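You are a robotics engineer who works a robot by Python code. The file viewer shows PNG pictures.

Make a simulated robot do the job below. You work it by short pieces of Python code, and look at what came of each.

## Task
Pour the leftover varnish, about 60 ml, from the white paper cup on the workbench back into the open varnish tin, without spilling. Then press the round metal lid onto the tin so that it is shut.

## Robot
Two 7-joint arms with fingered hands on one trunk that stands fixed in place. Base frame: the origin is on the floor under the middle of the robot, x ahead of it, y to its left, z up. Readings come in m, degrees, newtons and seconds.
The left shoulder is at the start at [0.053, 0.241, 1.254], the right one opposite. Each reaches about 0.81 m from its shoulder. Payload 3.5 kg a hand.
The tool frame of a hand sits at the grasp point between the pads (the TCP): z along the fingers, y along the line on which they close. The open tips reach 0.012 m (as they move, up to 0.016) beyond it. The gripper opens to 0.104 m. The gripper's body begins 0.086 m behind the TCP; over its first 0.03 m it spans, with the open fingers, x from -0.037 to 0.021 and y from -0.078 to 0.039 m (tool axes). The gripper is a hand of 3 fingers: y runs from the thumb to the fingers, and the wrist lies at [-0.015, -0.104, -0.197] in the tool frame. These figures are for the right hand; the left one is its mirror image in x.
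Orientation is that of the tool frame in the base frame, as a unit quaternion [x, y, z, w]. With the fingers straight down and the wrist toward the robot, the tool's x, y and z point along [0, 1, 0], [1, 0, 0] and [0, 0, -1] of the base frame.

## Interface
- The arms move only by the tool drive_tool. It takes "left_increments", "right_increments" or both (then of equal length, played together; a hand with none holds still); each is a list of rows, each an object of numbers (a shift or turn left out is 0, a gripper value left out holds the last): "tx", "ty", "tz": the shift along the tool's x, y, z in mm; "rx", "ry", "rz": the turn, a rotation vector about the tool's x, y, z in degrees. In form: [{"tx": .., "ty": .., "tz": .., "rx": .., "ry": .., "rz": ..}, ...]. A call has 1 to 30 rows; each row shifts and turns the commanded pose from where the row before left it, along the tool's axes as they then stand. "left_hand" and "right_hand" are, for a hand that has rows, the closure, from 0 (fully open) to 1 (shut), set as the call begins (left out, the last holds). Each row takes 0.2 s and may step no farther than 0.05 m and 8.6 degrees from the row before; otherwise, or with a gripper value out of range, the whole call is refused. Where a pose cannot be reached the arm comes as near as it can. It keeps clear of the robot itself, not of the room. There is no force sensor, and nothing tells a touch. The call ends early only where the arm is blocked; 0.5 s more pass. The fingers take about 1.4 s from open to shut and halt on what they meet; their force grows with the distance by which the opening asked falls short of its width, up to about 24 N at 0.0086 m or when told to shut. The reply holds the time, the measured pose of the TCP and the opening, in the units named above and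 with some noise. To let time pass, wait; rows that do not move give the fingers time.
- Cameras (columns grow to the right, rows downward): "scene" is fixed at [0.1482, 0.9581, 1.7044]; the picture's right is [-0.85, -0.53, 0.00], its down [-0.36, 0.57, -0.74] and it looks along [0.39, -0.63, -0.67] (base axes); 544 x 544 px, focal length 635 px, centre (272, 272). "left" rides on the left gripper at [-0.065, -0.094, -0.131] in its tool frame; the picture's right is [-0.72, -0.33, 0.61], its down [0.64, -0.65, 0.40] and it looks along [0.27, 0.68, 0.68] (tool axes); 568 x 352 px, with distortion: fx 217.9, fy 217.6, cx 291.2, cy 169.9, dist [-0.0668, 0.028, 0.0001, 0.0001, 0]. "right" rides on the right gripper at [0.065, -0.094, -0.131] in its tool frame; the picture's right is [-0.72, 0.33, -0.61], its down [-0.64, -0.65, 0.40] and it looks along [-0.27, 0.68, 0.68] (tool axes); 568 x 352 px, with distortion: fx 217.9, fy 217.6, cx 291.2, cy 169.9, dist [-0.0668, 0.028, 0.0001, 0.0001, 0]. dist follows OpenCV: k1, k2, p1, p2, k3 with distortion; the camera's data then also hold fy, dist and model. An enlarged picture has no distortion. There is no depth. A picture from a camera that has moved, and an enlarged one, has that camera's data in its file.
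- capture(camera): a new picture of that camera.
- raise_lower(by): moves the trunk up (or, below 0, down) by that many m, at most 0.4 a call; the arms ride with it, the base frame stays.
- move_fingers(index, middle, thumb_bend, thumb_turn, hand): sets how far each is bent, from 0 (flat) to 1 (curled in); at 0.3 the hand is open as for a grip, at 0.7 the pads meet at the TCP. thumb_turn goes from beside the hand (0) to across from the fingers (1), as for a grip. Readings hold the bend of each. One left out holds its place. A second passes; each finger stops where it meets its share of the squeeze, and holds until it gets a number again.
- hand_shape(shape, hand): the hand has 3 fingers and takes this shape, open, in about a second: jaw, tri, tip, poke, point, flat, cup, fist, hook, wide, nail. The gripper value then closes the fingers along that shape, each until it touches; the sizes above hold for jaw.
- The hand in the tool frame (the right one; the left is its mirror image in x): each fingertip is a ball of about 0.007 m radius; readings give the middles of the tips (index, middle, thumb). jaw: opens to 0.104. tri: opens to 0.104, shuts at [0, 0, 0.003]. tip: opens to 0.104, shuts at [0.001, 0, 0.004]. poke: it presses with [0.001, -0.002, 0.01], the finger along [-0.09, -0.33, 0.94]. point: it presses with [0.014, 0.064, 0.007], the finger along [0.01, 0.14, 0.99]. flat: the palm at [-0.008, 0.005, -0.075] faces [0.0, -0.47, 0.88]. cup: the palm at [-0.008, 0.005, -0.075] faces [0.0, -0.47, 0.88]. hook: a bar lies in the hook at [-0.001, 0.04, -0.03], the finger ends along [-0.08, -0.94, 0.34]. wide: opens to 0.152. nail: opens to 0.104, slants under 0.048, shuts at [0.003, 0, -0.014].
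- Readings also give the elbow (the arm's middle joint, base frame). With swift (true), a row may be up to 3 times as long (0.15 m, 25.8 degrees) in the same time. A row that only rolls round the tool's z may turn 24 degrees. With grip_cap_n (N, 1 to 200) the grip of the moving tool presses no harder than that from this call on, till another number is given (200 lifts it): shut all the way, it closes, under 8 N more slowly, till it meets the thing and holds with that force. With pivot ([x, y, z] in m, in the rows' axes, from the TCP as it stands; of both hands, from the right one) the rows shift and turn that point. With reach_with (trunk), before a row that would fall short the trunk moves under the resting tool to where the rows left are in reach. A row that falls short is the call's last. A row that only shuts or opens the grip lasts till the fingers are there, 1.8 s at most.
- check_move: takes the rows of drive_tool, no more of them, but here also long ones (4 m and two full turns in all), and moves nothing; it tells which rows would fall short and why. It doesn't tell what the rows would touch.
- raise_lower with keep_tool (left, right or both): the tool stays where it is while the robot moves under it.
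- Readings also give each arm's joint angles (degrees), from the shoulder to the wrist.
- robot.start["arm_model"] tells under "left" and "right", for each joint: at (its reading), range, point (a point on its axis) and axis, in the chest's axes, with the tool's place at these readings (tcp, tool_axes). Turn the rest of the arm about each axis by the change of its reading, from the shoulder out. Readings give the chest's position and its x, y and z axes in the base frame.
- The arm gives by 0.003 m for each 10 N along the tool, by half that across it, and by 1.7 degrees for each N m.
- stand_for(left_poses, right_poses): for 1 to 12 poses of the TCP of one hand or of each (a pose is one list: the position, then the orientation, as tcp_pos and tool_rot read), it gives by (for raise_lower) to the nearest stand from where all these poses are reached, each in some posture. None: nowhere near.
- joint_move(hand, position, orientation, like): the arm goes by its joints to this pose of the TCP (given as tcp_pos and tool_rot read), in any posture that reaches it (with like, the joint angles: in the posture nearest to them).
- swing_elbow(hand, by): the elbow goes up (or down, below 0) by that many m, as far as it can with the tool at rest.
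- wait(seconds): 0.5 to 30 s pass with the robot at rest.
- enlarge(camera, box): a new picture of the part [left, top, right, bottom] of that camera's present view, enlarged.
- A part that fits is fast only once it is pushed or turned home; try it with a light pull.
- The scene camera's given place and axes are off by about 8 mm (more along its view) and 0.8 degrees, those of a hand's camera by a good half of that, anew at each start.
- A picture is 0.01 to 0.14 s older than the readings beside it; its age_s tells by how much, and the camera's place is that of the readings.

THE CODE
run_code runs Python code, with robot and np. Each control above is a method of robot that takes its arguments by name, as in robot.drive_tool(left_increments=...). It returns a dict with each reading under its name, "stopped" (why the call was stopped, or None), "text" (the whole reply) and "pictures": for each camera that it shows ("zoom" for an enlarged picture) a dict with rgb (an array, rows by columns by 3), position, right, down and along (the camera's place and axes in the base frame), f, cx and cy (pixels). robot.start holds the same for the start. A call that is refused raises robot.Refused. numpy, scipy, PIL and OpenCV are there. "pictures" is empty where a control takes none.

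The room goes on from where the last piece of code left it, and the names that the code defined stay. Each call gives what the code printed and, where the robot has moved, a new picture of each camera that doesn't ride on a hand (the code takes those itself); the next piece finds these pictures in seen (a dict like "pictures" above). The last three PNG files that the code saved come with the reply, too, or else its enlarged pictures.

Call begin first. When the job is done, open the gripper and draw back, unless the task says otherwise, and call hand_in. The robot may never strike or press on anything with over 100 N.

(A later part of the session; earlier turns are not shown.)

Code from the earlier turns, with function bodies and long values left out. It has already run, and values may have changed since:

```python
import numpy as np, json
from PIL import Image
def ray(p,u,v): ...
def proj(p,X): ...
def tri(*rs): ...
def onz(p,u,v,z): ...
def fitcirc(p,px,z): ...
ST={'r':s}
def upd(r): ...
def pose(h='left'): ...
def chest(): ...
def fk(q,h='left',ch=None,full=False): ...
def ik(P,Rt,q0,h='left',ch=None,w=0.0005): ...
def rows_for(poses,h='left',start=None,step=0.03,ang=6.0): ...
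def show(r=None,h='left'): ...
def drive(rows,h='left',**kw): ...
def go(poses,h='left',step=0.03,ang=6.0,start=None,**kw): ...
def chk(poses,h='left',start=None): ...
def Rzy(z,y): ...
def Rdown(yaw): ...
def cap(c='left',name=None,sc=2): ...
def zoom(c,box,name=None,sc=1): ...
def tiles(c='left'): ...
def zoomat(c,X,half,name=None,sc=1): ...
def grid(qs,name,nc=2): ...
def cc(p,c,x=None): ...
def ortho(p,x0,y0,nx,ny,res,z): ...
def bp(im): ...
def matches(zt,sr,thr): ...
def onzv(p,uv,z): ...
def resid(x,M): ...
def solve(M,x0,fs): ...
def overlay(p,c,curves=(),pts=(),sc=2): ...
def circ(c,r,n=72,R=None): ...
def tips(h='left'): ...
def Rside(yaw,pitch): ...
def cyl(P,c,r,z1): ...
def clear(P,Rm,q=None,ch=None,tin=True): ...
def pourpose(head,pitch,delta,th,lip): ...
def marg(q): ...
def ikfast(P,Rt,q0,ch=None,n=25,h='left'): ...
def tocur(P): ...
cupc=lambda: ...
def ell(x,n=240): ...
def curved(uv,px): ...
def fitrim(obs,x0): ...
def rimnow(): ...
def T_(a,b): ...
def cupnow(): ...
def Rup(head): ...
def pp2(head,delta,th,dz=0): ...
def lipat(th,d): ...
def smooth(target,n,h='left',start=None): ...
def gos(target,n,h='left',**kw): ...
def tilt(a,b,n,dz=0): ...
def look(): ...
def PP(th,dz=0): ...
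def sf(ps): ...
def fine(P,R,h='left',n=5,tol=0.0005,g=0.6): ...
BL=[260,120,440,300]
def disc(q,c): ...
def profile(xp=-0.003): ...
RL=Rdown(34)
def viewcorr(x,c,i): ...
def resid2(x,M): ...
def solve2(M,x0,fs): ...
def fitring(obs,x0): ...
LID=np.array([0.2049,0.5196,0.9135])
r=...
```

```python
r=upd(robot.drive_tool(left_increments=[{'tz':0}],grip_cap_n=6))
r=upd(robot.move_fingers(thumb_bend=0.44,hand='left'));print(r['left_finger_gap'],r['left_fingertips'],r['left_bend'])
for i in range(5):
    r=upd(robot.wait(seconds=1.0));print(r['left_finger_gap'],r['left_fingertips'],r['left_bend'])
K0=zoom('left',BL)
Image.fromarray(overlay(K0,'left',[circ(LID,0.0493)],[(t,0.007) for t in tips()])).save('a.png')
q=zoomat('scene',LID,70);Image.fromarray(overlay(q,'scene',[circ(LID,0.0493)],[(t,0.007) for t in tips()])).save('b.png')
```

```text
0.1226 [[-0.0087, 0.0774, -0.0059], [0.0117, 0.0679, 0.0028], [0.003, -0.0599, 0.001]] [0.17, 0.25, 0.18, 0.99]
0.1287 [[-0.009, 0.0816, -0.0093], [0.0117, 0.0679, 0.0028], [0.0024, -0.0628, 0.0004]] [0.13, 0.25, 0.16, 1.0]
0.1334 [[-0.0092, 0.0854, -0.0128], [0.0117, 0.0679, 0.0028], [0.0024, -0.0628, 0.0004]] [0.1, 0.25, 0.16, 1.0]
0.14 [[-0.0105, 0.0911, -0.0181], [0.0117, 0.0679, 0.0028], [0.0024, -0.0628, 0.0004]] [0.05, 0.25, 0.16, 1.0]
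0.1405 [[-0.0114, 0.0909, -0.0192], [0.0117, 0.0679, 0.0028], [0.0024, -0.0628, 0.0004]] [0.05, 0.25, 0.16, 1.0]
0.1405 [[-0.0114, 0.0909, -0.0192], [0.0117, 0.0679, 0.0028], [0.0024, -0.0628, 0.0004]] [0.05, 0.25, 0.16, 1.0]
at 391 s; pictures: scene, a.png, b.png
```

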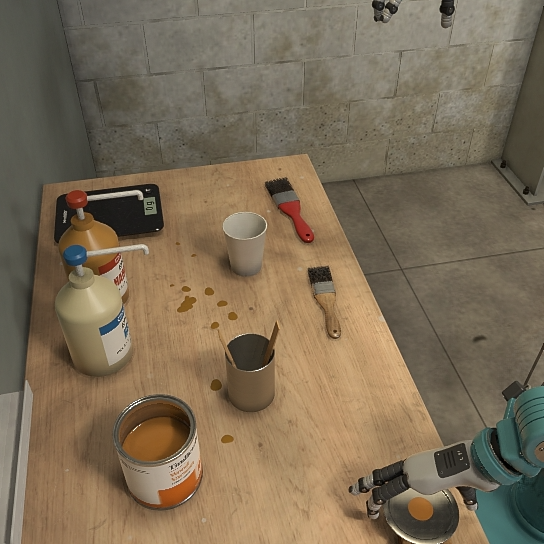

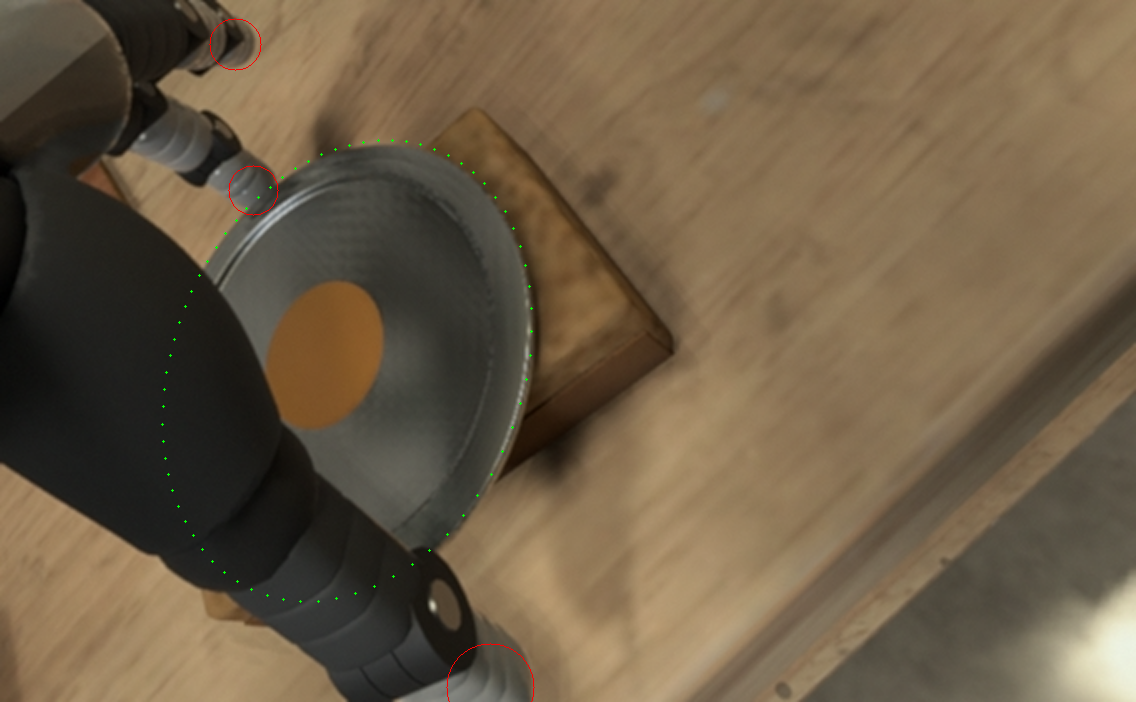

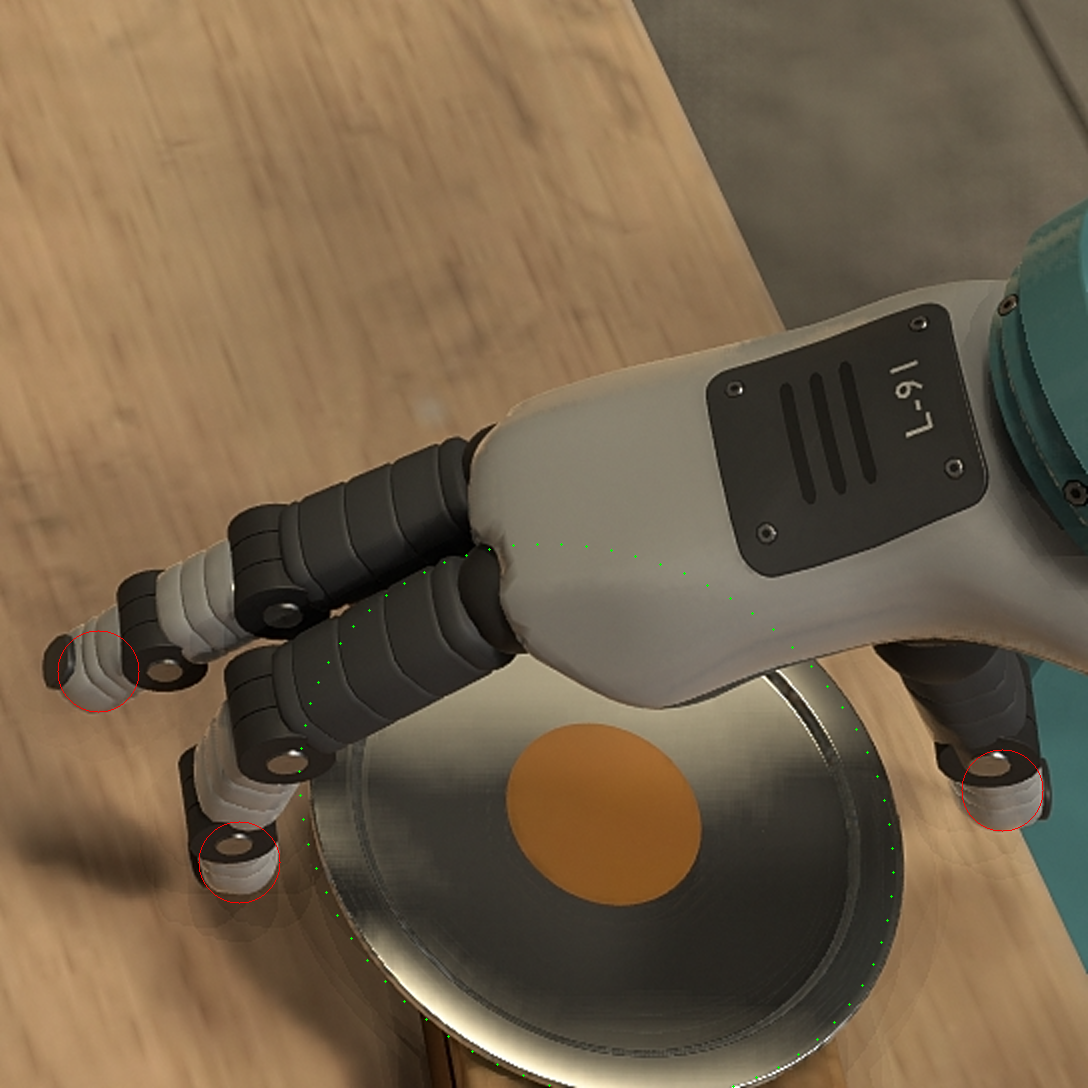

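```python
r=upd(robot.move_fingers(middle=0.258,thumb_bend=0.44,thumb_turn=1.0,hand='left'));print(r['left_finger_gap'],r['left_fingertips'],r['left_bend'])
for i in range(7):
    r=upd(robot.wait(seconds=1.0));print(r['left_finger_gap'],r['left_fingertips'],r['left_bend'])
K0=zoom('left',BL)
Image.fromarray(overlay(K0,'left',[circ(LID,0.0493)],[(t,0.007) for t in tips()])).save('a.png')
q=zoomat('scene',LID,70);Image.fromarray(overlay(q,'scene',[circ(LID,0.0493)],[(t,0.007) for t in tips()])).save('b.png')
```

```text
0.1395 [[-0.0114, 0.0909, -0.0192], [0.0117, 0.0679, 0.0028], [0.0017, -0.0631, 0.0009]] [0.05, 0.25, 0.17, 1.0]
0.1402 [[-0.0114, 0.0909, -0.0192], [0.0117, 0.0679, 0.0028], [0.002, -0.0628, -0.0003]] [0.05, 0.25, 0.28, 0.98]
0.1395 [[-0.0114, 0.0909, -0.0192], [0.0117, 0.0679, 0.0028], [0.0021, -0.0619, 0.0]] [0.05, 0.25, 0.17, 1.0]
0.14 [[-0.0114, 0.0909, -0.0192], [0.0117, 0.0679, 0.0028], [0.0025, -0.0628, 0.0004]] [0.05, 0.25, 0.25, 0.99]
0.1395 [[-0.0114, 0.0909, -0.0192], [0.0117, 0.0679, 0.0028], [0.0029, -0.0623, 0.0012]] [0.05, 0.25, 0.24, 1.0]
0.1403 [[-0.0114, 0.0909, -0.0192], [0.0117, 0.0679, 0.0028], [0.0025, -0.0616, -0.0005]] [0.05, 0.25, 0.24, 0.99]
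0.1396 [[-0.0114, 0.0909, -0.0192], [0.0117, 0.0679, 0.0028], [0.0025, -0.0616, -0.0005]] [0.05, 0.25, 0.18, 1.0]
0.14 [[-0.0114, 0.0909, -0.0192], [0.0117, 0.0679, 0.0028], [0.0021, -0.0627, -0.0003]] [0.05, 0.25, 0.22, 1.0]
at 399 s; pictures: scene, a.png, b.png
```

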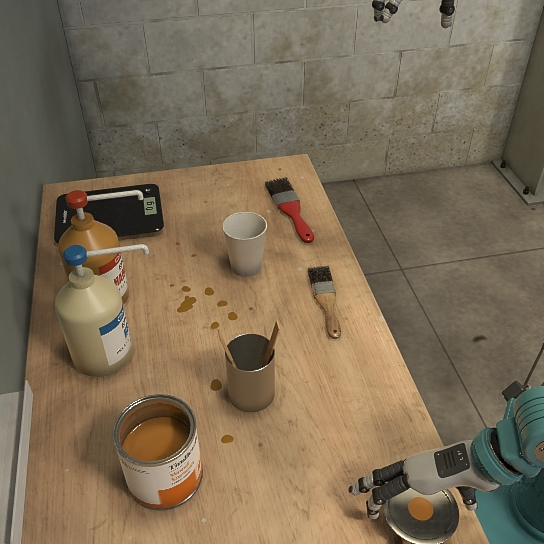

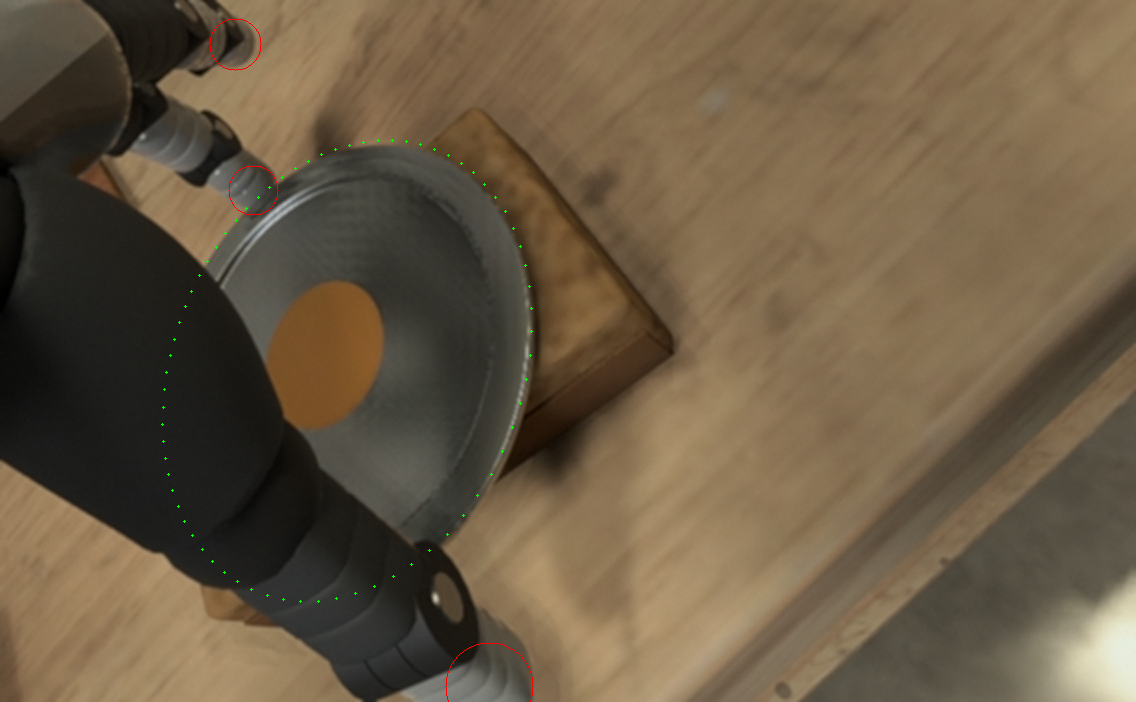

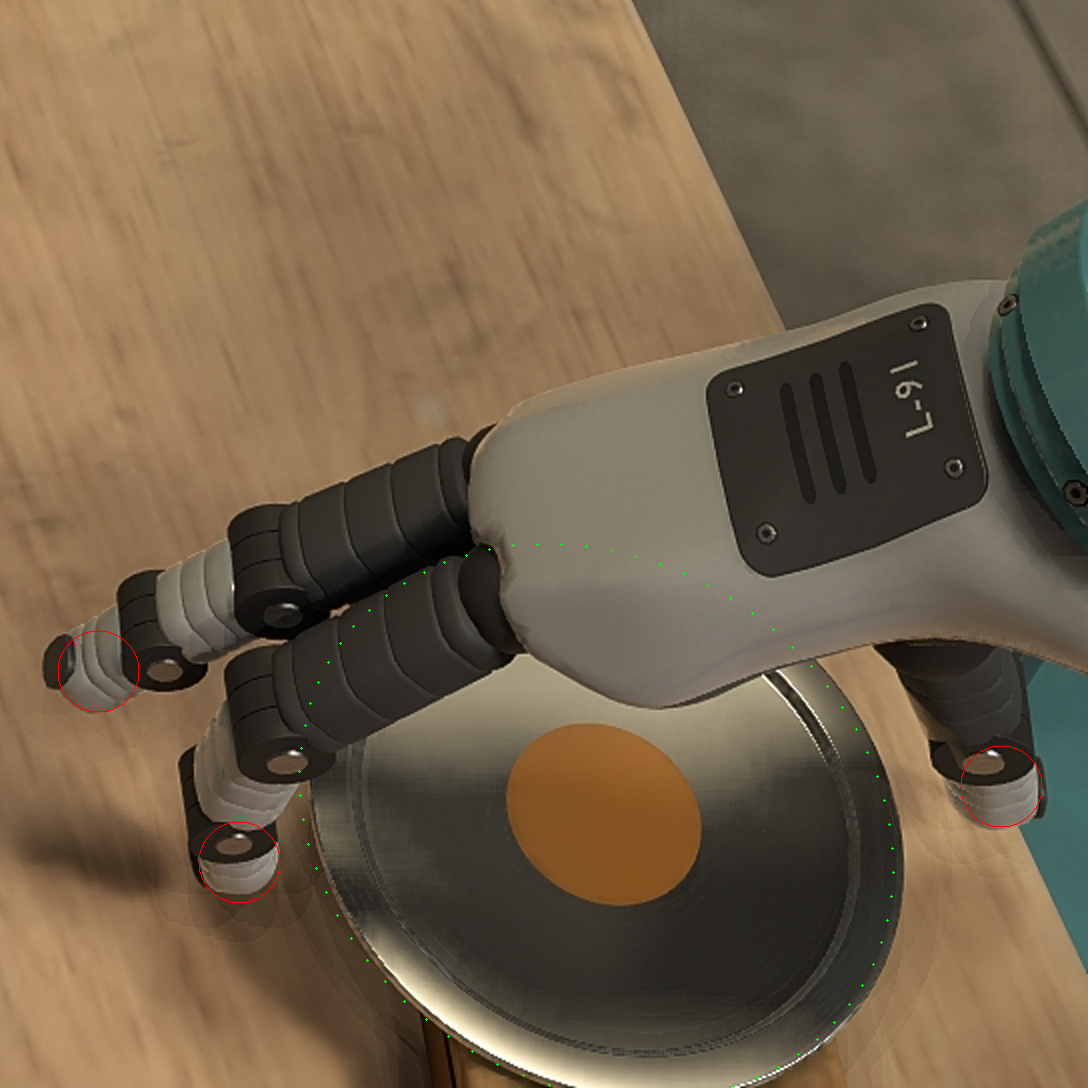

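```python
r=upd(robot.move_fingers(thumb_bend=0.3,hand='left'))
r=upd(robot.drive_tool(left_increments=[{'tz':0}],grip_cap_n=20))
for v in (0.33,0.37,0.40):
    r=upd(robot.move_fingers(thumb_bend=v,hand='left'));r=upd(robot.wait(seconds=1.0));print(v,r['left_fingertips'],r['left_bend'])
K0=zoom('left',BL)
Image.fromarray(overlay(K0,'left',[circ(LID,0.0493)],[(t,0.007) for t in tips()])).save('a.png')
q=zoomat('scene',LID,70);Image.fromarray(overlay(q,'scene',[circ(LID,0.0493)],[(t,0.007) for t in tips()])).save('b.png')
```

```text
0.33 [[-0.0114, 0.0909, -0.0192], [0.0117, 0.0679, 0.0028], [-0.0001, -0.0562, 0.0022]] [0.05, 0.25, 0.33, 1.0]
0.37 [[-0.0114, 0.0909, -0.0192], [0.0117, 0.0679, 0.0028], [0.0001, -0.0564, 0.0017]] [0.05, 0.25, 0.33, 1.0]
0.4 [[-0.0114, 0.0909, -0.0192], [0.0117, 0.0679, 0.0028], [0.0011, -0.0572, 0.0018]] [0.05, 0.25, 0.33, 1.0]
at 407 s; pictures: scene, a.png, b.png
```

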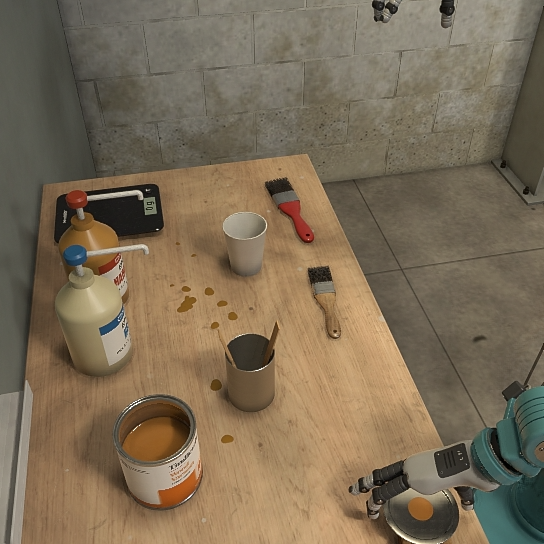

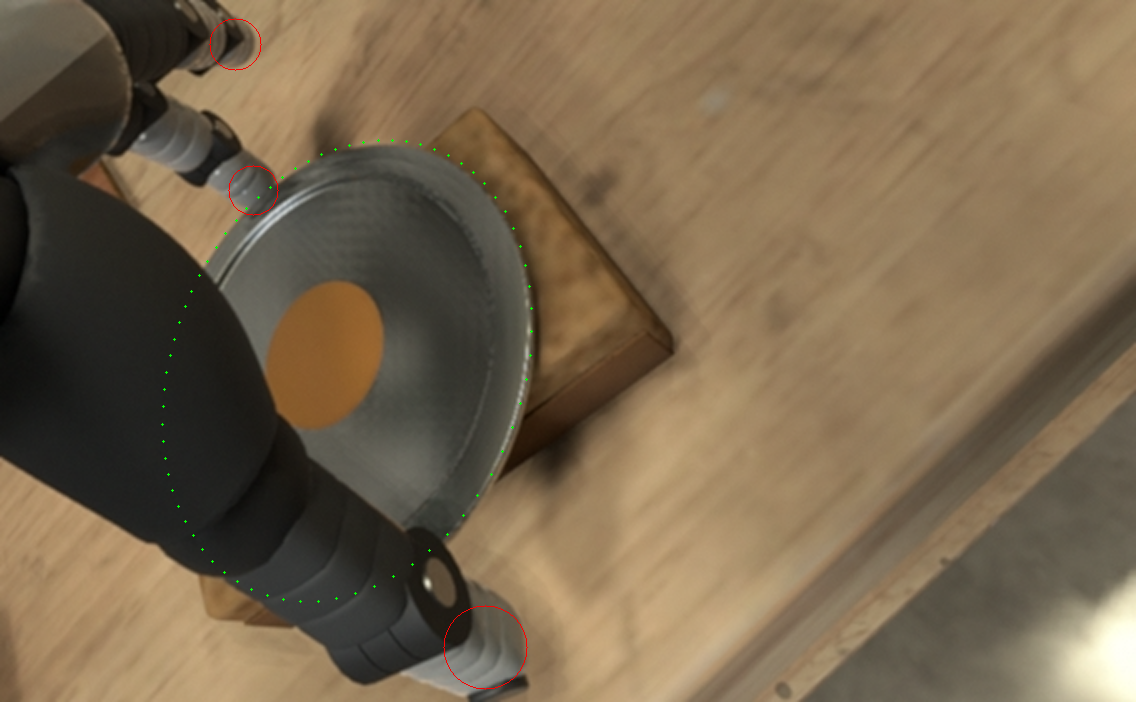

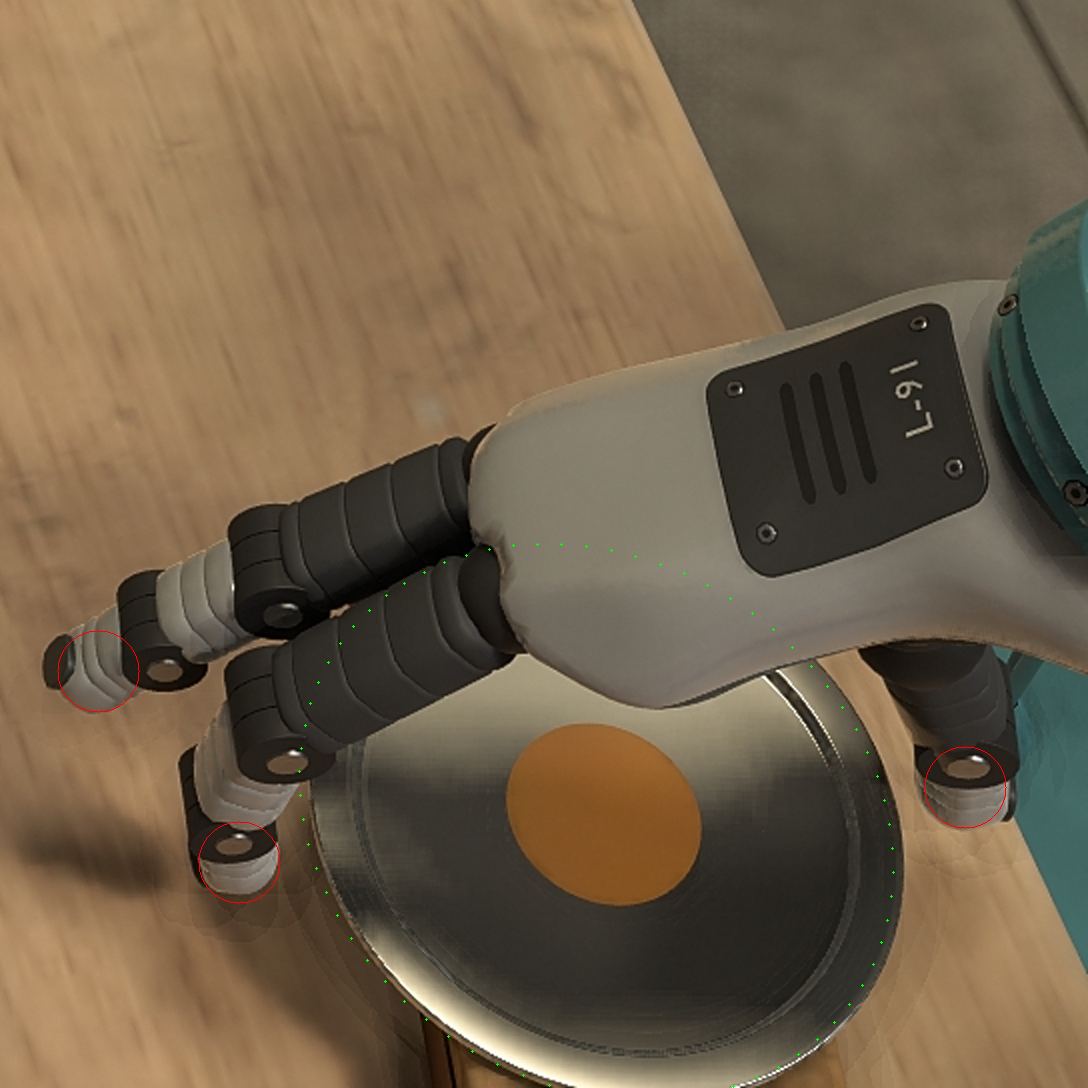

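```python
r=upd(robot.move_fingers(thumb_bend=0.43,thumb_turn=0.97,hand='left'));print(r['left_fingertips'],r['left_bend'])
for i in range(5):
    r=upd(robot.wait(seconds=1.0));print(r['left_fingertips'],r['left_bend'])
q=zoomat('scene',LID,70);Image.fromarray(overlay(q,'scene',[circ(LID,0.0493)],[(t,0.007) for t in tips()])).save('b.png')
```

```text
[[-0.0114, 0.0909, -0.0192], [0.0117, 0.0679, 0.0028], [-0.003, -0.0568, 0.0022]] [0.05, 0.25, 0.33, 1.0]
[[-0.0114, 0.0909, -0.0192], [0.0117, 0.0679, 0.0028], [-0.003, -0.0568, 0.0022]] [0.05, 0.25, 0.33, 1.0]
[[-0.0114, 0.0909, -0.0192], [0.0117, 0.0679, 0.0028], [-0.003, -0.0568, 0.0022]] [0.05, 0.25, 0.33, 1.0]
[[-0.0114, 0.0909, -0.0192], [0.0117, 0.0679, 0.0028], [-0.0036, -0.0578, 0.0021]] [0.05, 0.25, 0.33, 1.0]
[[-0.0114, 0.0909, -0.0192], [0.0117, 0.0679, 0.0028], [-0.0033, -0.0571, 0.002]] [0.05, 0.25, 0.33, 1.0]
[[-0.0114, 0.0909, -0.0192], [0.0117, 0.0679, 0.0028], [-0.0033, -0.0571, 0.002]] [0.05, 0.25, 0.33, 1.0]
at 413 s; pictures: scene, b.png
```

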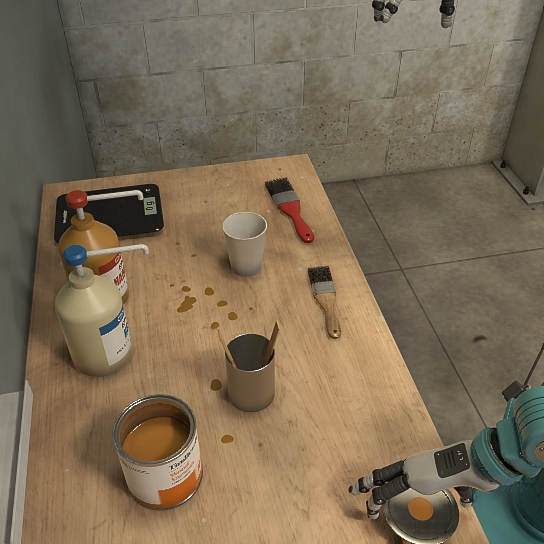

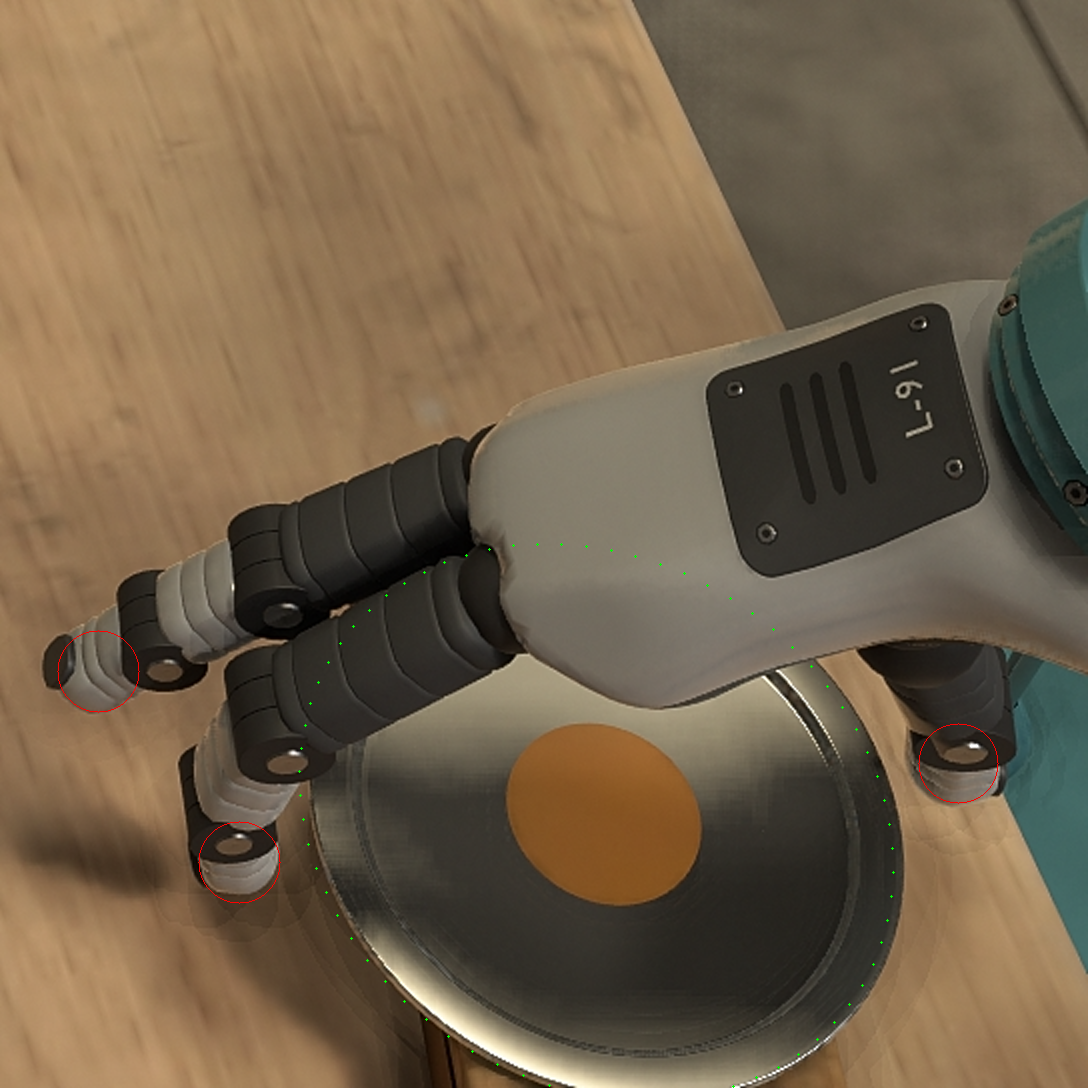

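```python
r=upd(robot.move_fingers(thumb_bend=0.3,hand='left'))
drive([{'tz':-3}]*10,grip_cap_n=200)
r=upd(robot.drive_tool(left_increments=[{'tz':0}],left_hand=0.55));r=upd(robot.wait(seconds=0.5));print(r['left_shape'],r['left_fingertips'],r['left_bend'])
r=upd(robot.move_fingers(index=0.08,middle=0.19,thumb_bend=0.41,thumb_turn=1.0,hand='left'));print(r['left_fingertips'],r['left_bend'])
for i in range(4):
    r=upd(robot.wait(seconds=1.0));print(r['left_fingertips'],r['left_bend'])
show()
qL2=zoomat('left',LID,100);qS2=zoomat('scene',LID,70);ob=[]
for q,c in ((qL2,'left'),(qS2,'scene')):
    b=disc(q,c);print(c,b[0],fitcirc(cc(q,c),b[1][::4],0.9129))
Image.fromarray(overlay(qS2,'scene',[circ(LID,0.0493)],[(t,0.007) for t in tips()])).save('b.png')
```

```text
wide [[-0.0066, 0.041, 0.0039], [0.0108, 0.0407, 0.0039], [-0.0005, -0.0437, 0.0027]] [0.44, 0.44, 0.45, 0.99]
[[-0.01, 0.0868, -0.0151], [0.0114, 0.0766, 0.0004], [0.0005, -0.046, 0.0038]] [0.08, 0.19, 0.39, 0.98]
[[-0.0103, 0.0888, -0.0149], [0.0106, 0.0782, -0.0011], [-0.0005, -0.0548, 0.0011]] [0.08, 0.19, 0.1, 1.0]
[[-0.0103, 0.0888, -0.0149], [0.0106, 0.0782, -0.0011], [-0.0001, -0.0551, 0.0021]] [0.08, 0.19, 0.33, 1.0]
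[[-0.0103, 0.0888, -0.0149], [0.0106, 0.0782, -0.0011], [-0.0019, -0.0556, 0.0028]] [0.08, 0.19, 0.33, 1.0]
[[-0.0103, 0.0888, -0.0149], [0.0106, 0.0782, -0.0011], [-0.0019, -0.0556, 0.0028]] [0.08, 0.19, 0.33, 1.0]
t 423.6 stop None pos [0.202, 0.5102, 0.9406] rot [0.471, 0.882, -0.003, -0.001] gap 0.1296 q [-41.3, 16.8, 45.0, 127.8, 31.7, -62.8, 14.2] elb [-0.1429, 0.3491, 1.118] chest [0.0177, -0.0003, 1.336]
left -0.0069314424954237674 (array([0.2023, 0.5185, 0.0153]), np.float64(0.0004780077938491157))
scene 0.005348373547824692 (array([0.2034, 0.5189, 0.0159]), np.float64(0.0002772118024560559))
at 424 s; pictures: scene, b.png
```

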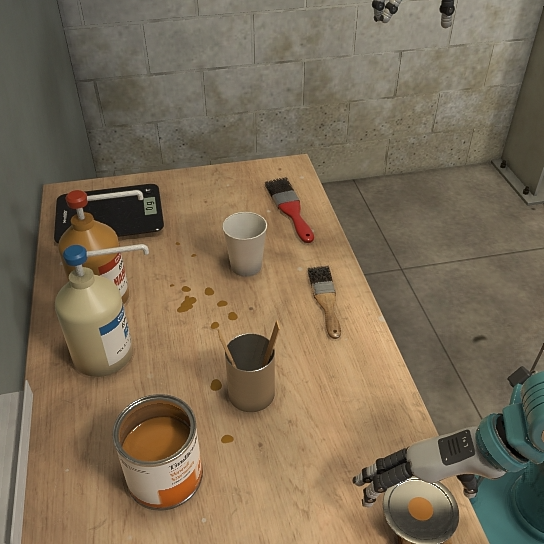

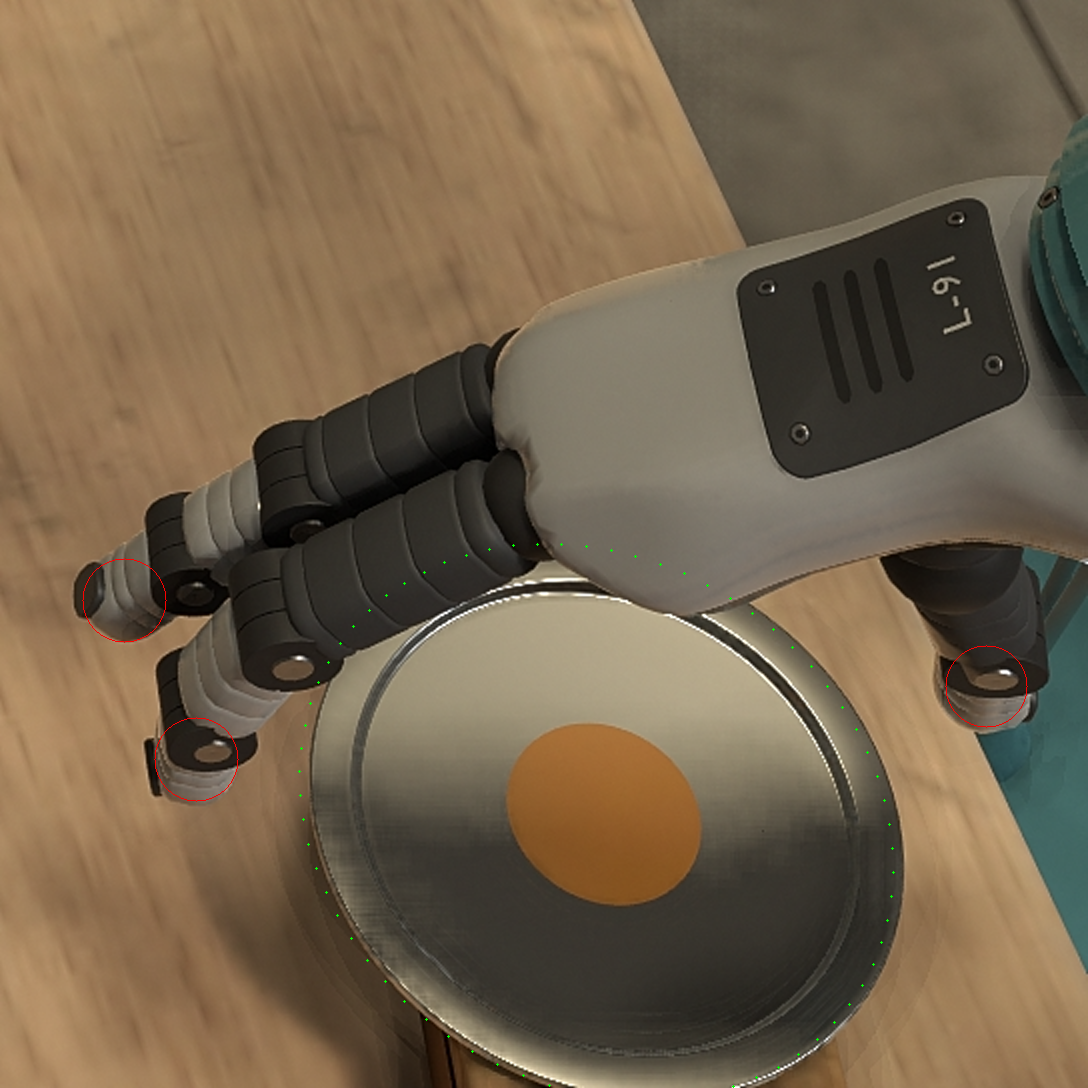

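```python
r=upd(robot.drive_tool(left_increments=[{'tz':0}],left_hand=0.7));r=upd(robot.wait(seconds=0.5))
r=upd(robot.drive_tool(left_increments=[{'tz':0}],left_hand=0.505));r=upd(robot.wait(seconds=1.0));print(r['left_shape'],r['left_fingertips'],r['left_bend'])
r=upd(robot.move_fingers(index=0.1,middle=0.19,hand='left'));print(r['left_fingertips'],r['left_bend'])
for i in range(4):
    r=upd(robot.wait(seconds=1.0));print(r['left_fingertips'],r['left_bend'])
for v in (0.26,0.19):
    r=upd(robot.move_fingers(middle=v,hand='left'));r=upd(robot.wait(seconds=1.0));print(v,r['left_fingertips'],r['left_bend'])
qS2=zoomat('scene',LID,70)
Image.fromarray(overlay(qS2,'scene',[circ(LID,0.0493)],[(t,0.007) for t in tips()])).save('b.png')
```

```text
wide [[-0.0057, 0.0456, 0.0034], [0.0112, 0.0448, 0.0041], [0.0001, -0.0448, 0.0024]] [0.41, 0.41, 0.41, 0.99]
[[-0.0087, 0.0768, -0.0056], [0.0107, 0.0768, 0.0007], [0.0001, -0.0448, 0.0024]] [0.17, 0.19, 0.37, 0.98]
[[-0.0086, 0.0858, -0.0122], [0.0109, 0.0779, 0.0009], [0.0001, -0.0448, 0.0024]] [0.1, 0.19, 0.33, 1.0]
[[-0.0086, 0.0858, -0.0122], [0.0109, 0.0779, 0.0009], [0.0001, -0.0448, 0.0024]] [0.1, 0.19, 0.33, 1.0]
[[-0.0086, 0.0858, -0.0122], [0.0109, 0.0779, 0.0009], [0.0001, -0.0448, 0.0024]] [0.1, 0.19, 0.33, 1.0]
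[[-0.0086, 0.0858, -0.0122], [0.0109, 0.0779, 0.0009], [0.0001, -0.0448, 0.0024]] [0.1, 0.19, 0.33, 1.0]
0.26 [[-0.0086, 0.0858, -0.0122], [0.0108, 0.066, 0.0034], [0.0001, -0.0448, 0.0024]] [0.1, 0.26, 0.33, 0.99]
0.19 [[-0.0086, 0.0858, -0.0122], [0.0113, 0.0785, -0.0005], [0.0001, -0.0448, 0.0024]] [0.1, 0.19, 0.33, 1.0]
at 437 s; pictures: scene, b.png
```

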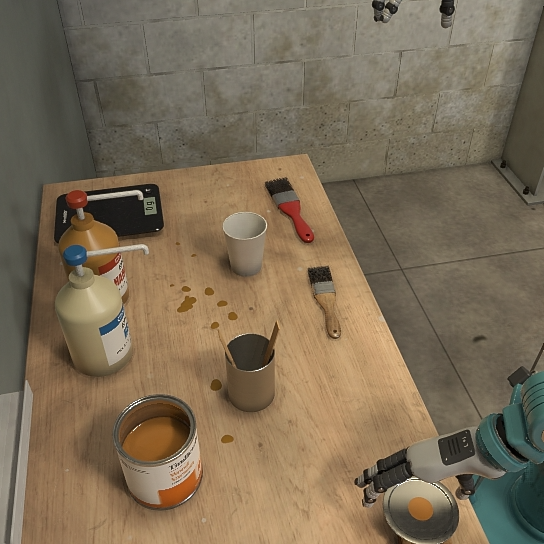

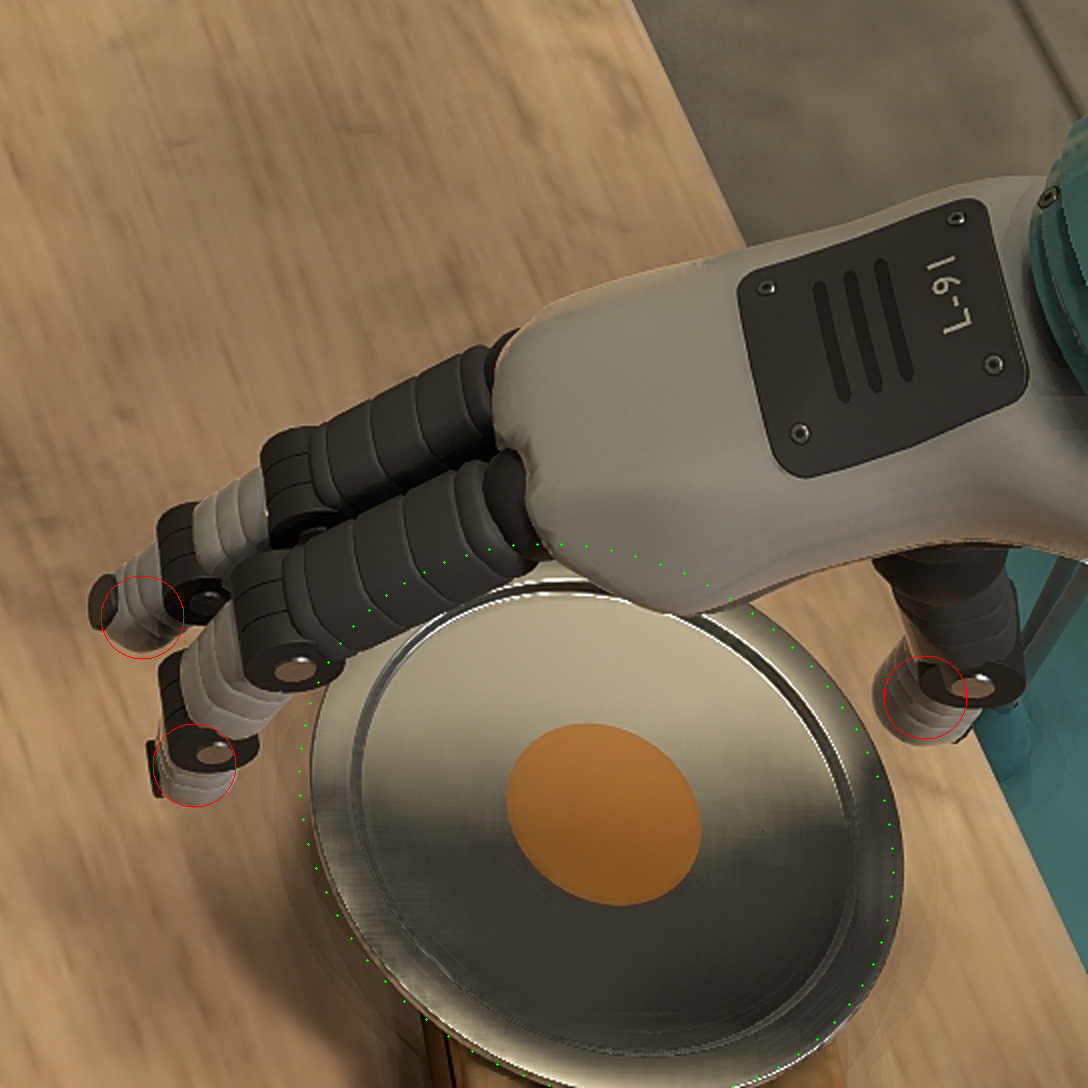

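```python
LID=np.array([0.2028,0.5187,0.9135])
PL=LID+[0,0,-0.003]-RL.apply([0.0056,0.0168,0])
gos((PL+[0,0,0.022],RL),6);fine(PL+[0,0,0.022],RL,tol=0.001,n=3)
gos((PL,RL),10)
fine(PL,RL,tol=0.0009,n=3);show();p,r_=pose();print('lid in tool',r_.inv().apply(LID-p),ST['r']['left_fingertips'])
for v in (0.215,0.235,0.25,0.265):
    r=upd(robot.move_fingers(middle=v,hand='left'));r=upd(robot.wait(seconds=0.5));print(v,r['left_fingertips'],r['left_bend'])
K0=zoom('left',BL)
Image.fromarray(overlay(K0,'left',[circ(LID,0.0493)],[(t,0.007) for t in tips()])).save('a.png')
q=zoomat('scene',LID,70);Image.fromarray(overlay(q,'scene',[circ(LID,0.0493)],[(t,0.007) for t in tips()])).save('b.png')
```

```text
err mm [ 0.1964 -0.7629  0.4   ] deg 0.49
t 438.4 stop None pos [0.1922, 0.5039, 0.9329] rot [0.466, 0.885, 0.001, 0.001] gap 0.117 q [-42.8, 14.0, 44.6, 128.4, 30.7, -60.2, 13.4] elb [-0.1516, 0.333, 1.1184] chest [0.0176, -0.0004, 1.336]
fine 2 [ 0.1964 -0.3629 -0.7   ] 0.35
err mm [-1.2036  1.1371  2.3   ] deg 0.17
t 441.7 stop None pos [0.1908, 0.5058, 0.9128] rot [0.469, 0.883, 0.001, 0.001] gap 0.117 q [-42.2, 13.3, 42.6, 124.8, 29.9, -56.7, 11.7] elb [-0.1512, 0.3273, 1.1159] chest [0.0177, -0.0003, 1.336]
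fine 2 [ 0.5964 -0.0629  0.5   ] 0.26
t 442.8 stop None pos [0.1926, 0.5046, 0.911] rot [0.47, 0.883, 0.001, 0.002] gap 0.117 q [-42.0, 13.4, 42.5, 124.6, 29.7, -56.7, 11.7] elb [-0.1495, 0.3289, 1.1108] chest [0.0177, -0.0002, 1.336]
lid in tool [ 0.006   0.0163 -0.0025] [[-0.0086, 0.0858, -0.0122], [0.0113, 0.0785, -0.0005], [0.0001, -0.0448, 0.0024]]
0.215 [[-0.0086, 0.0858, -0.0122], [0.0107, 0.0753, 0.0004], [0.0001, -0.0448, 0.0024]] [0.1, 0.21, 0.33, 1.0]
0.235 [[-0.0086, 0.0858, -0.0122], [0.0115, 0.0715, 0.0009], [0.0001, -0.0448, 0.0024]] [0.1, 0.23, 0.33, 1.0]
0.25 [[-0.0086, 0.0858, -0.0122], [0.0113, 0.0663, 0.0032], [0.0004, -0.048, 0.0028]] [0.1, 0.26, 0.33, 0.99]
0.265 [[-0.0086, 0.0858, -0.0122], [0.0096, 0.0661, 0.0029], [0.0004, -0.048, 0.0028]] [0.1, 0.26, 0.33, 0.99]
at 449 s; pictures: scene, a.png, b.png
```

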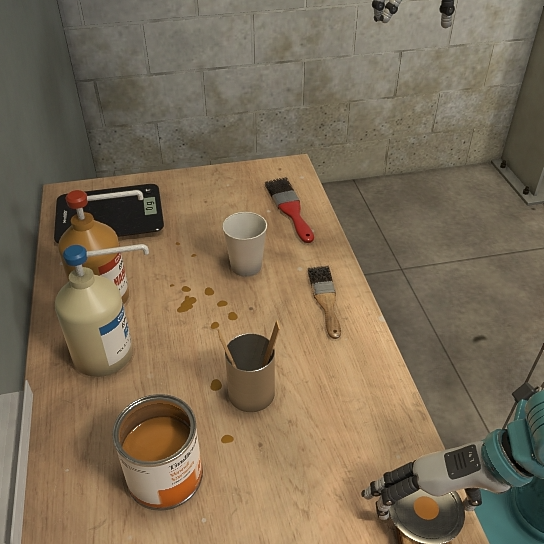

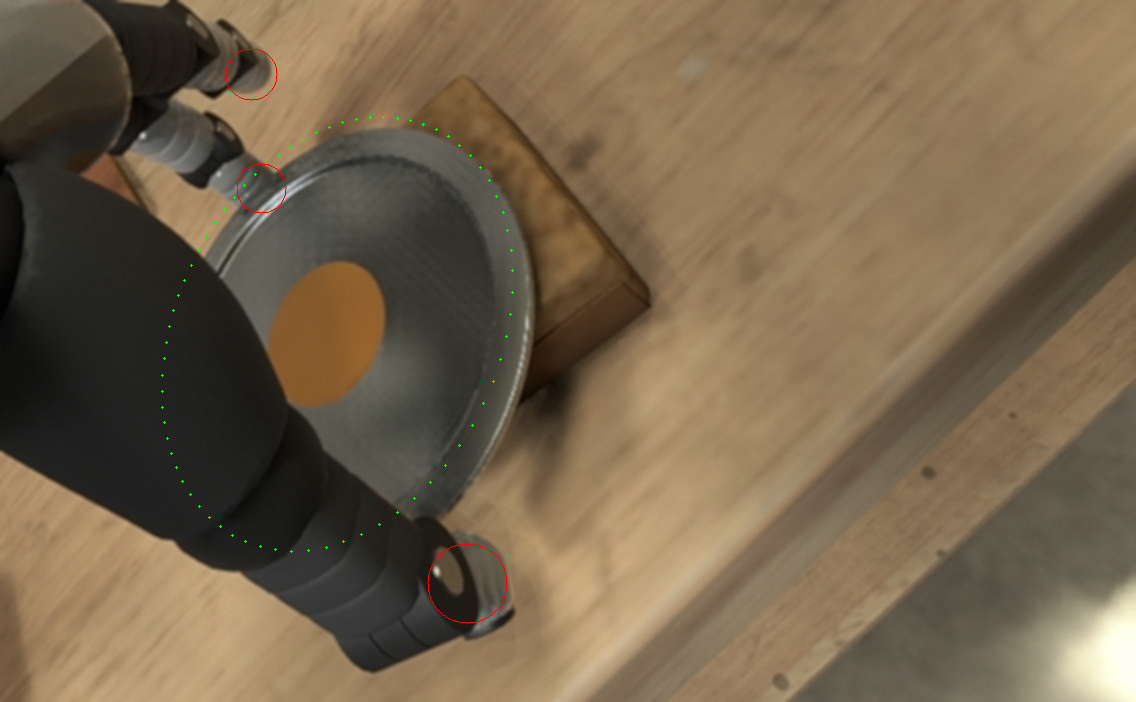

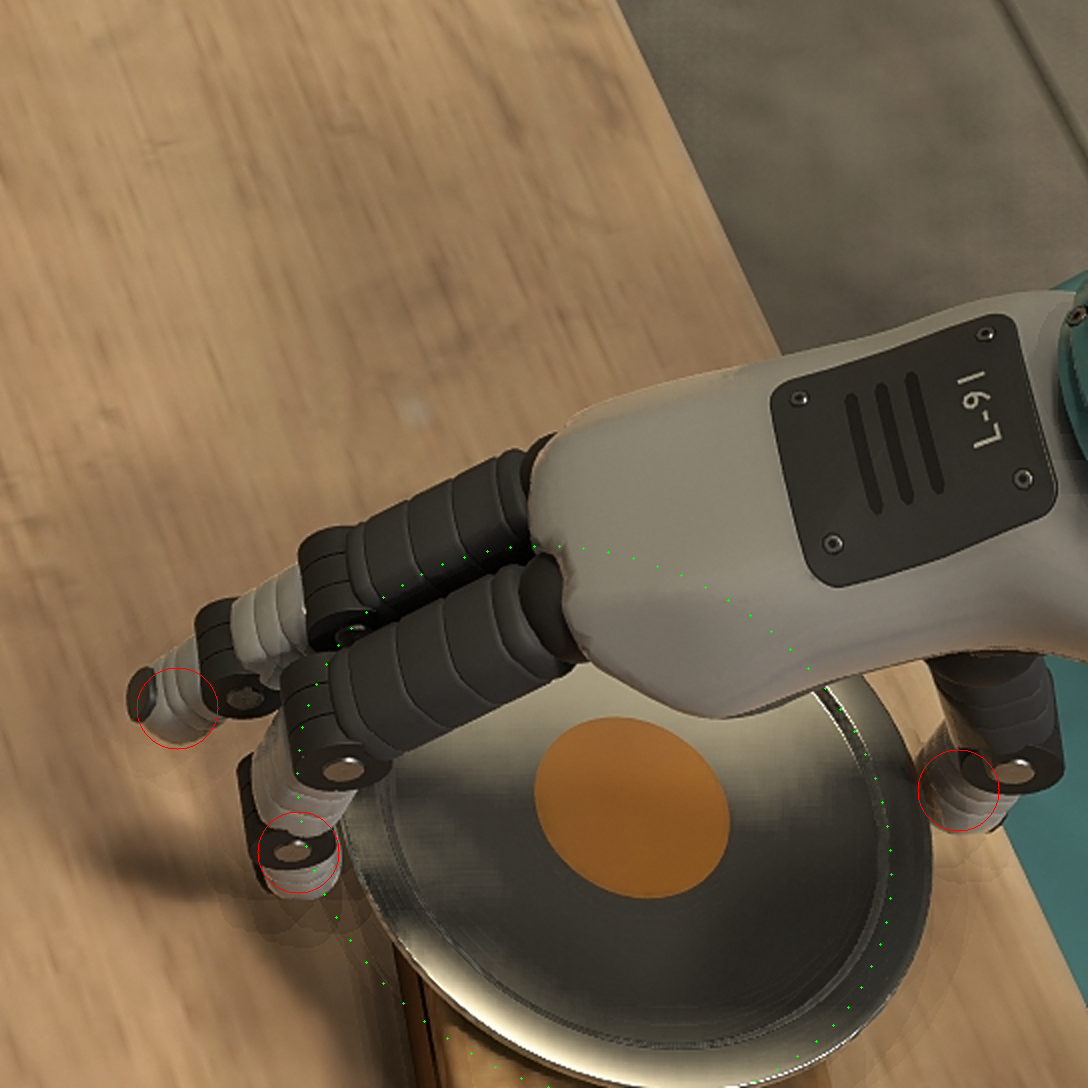

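```python
ims=[K0]
for i in range(3):
    r=drive([{'tz':-1.5}]*(2+i));upd(robot.wait(seconds=2.0));r=ST['r'];print(r['left_tcp_pos'],r['left_fingertips'],r['left_bend'])
    ims.append(zoom('left',BL));b=disc(ims[-1],'left');print(b[2])
    t=np.array(r['left_fingertips'])
    if t[1,1]-t[2,1]<0.1115: break
grid(ims,'a')
q=zoomat('scene',LID,70,'b',2)
q=zoomat('right',LID+[0.02,0.01,0],40,'c',2)
```

```text
[0.1922, 0.5045, 0.9136] [[-0.0086, 0.0858, -0.0122], [0.0096, 0.0661, 0.0029], [0.0004, -0.048, 0.0028]] [0.1, 0.26, 0.33, 0.99]
((162.9520721435547, 166.4215850830078), (51.36612319946289, 73.08219146728516), 24.697490692138672)
[0.1927, 0.5049, 0.9179] [[-0.0086, 0.0858, -0.0122], [0.0096, 0.0661, 0.0029], [0.0004, -0.048, 0.0028]] [0.1, 0.26, 0.33, 0.99]
((162.9429931640625, 166.4165802001953), (51.31359100341797, 73.07609558105469), 24.782432556152344)
[0.1916, 0.5055, 0.9244] [[-0.0086, 0.0858, -0.0122], [0.0096, 0.0661, 0.0029], [0.0004, -0.048, 0.0028]] [0.1, 0.26, 0.33, 0.99]
((162.91122436523438, 166.45765686035156), (51.38276290893555, 73.2582015991211), 24.416486740112305)
at 457 s; pictures: scene, a.png, b.png, c.png
```

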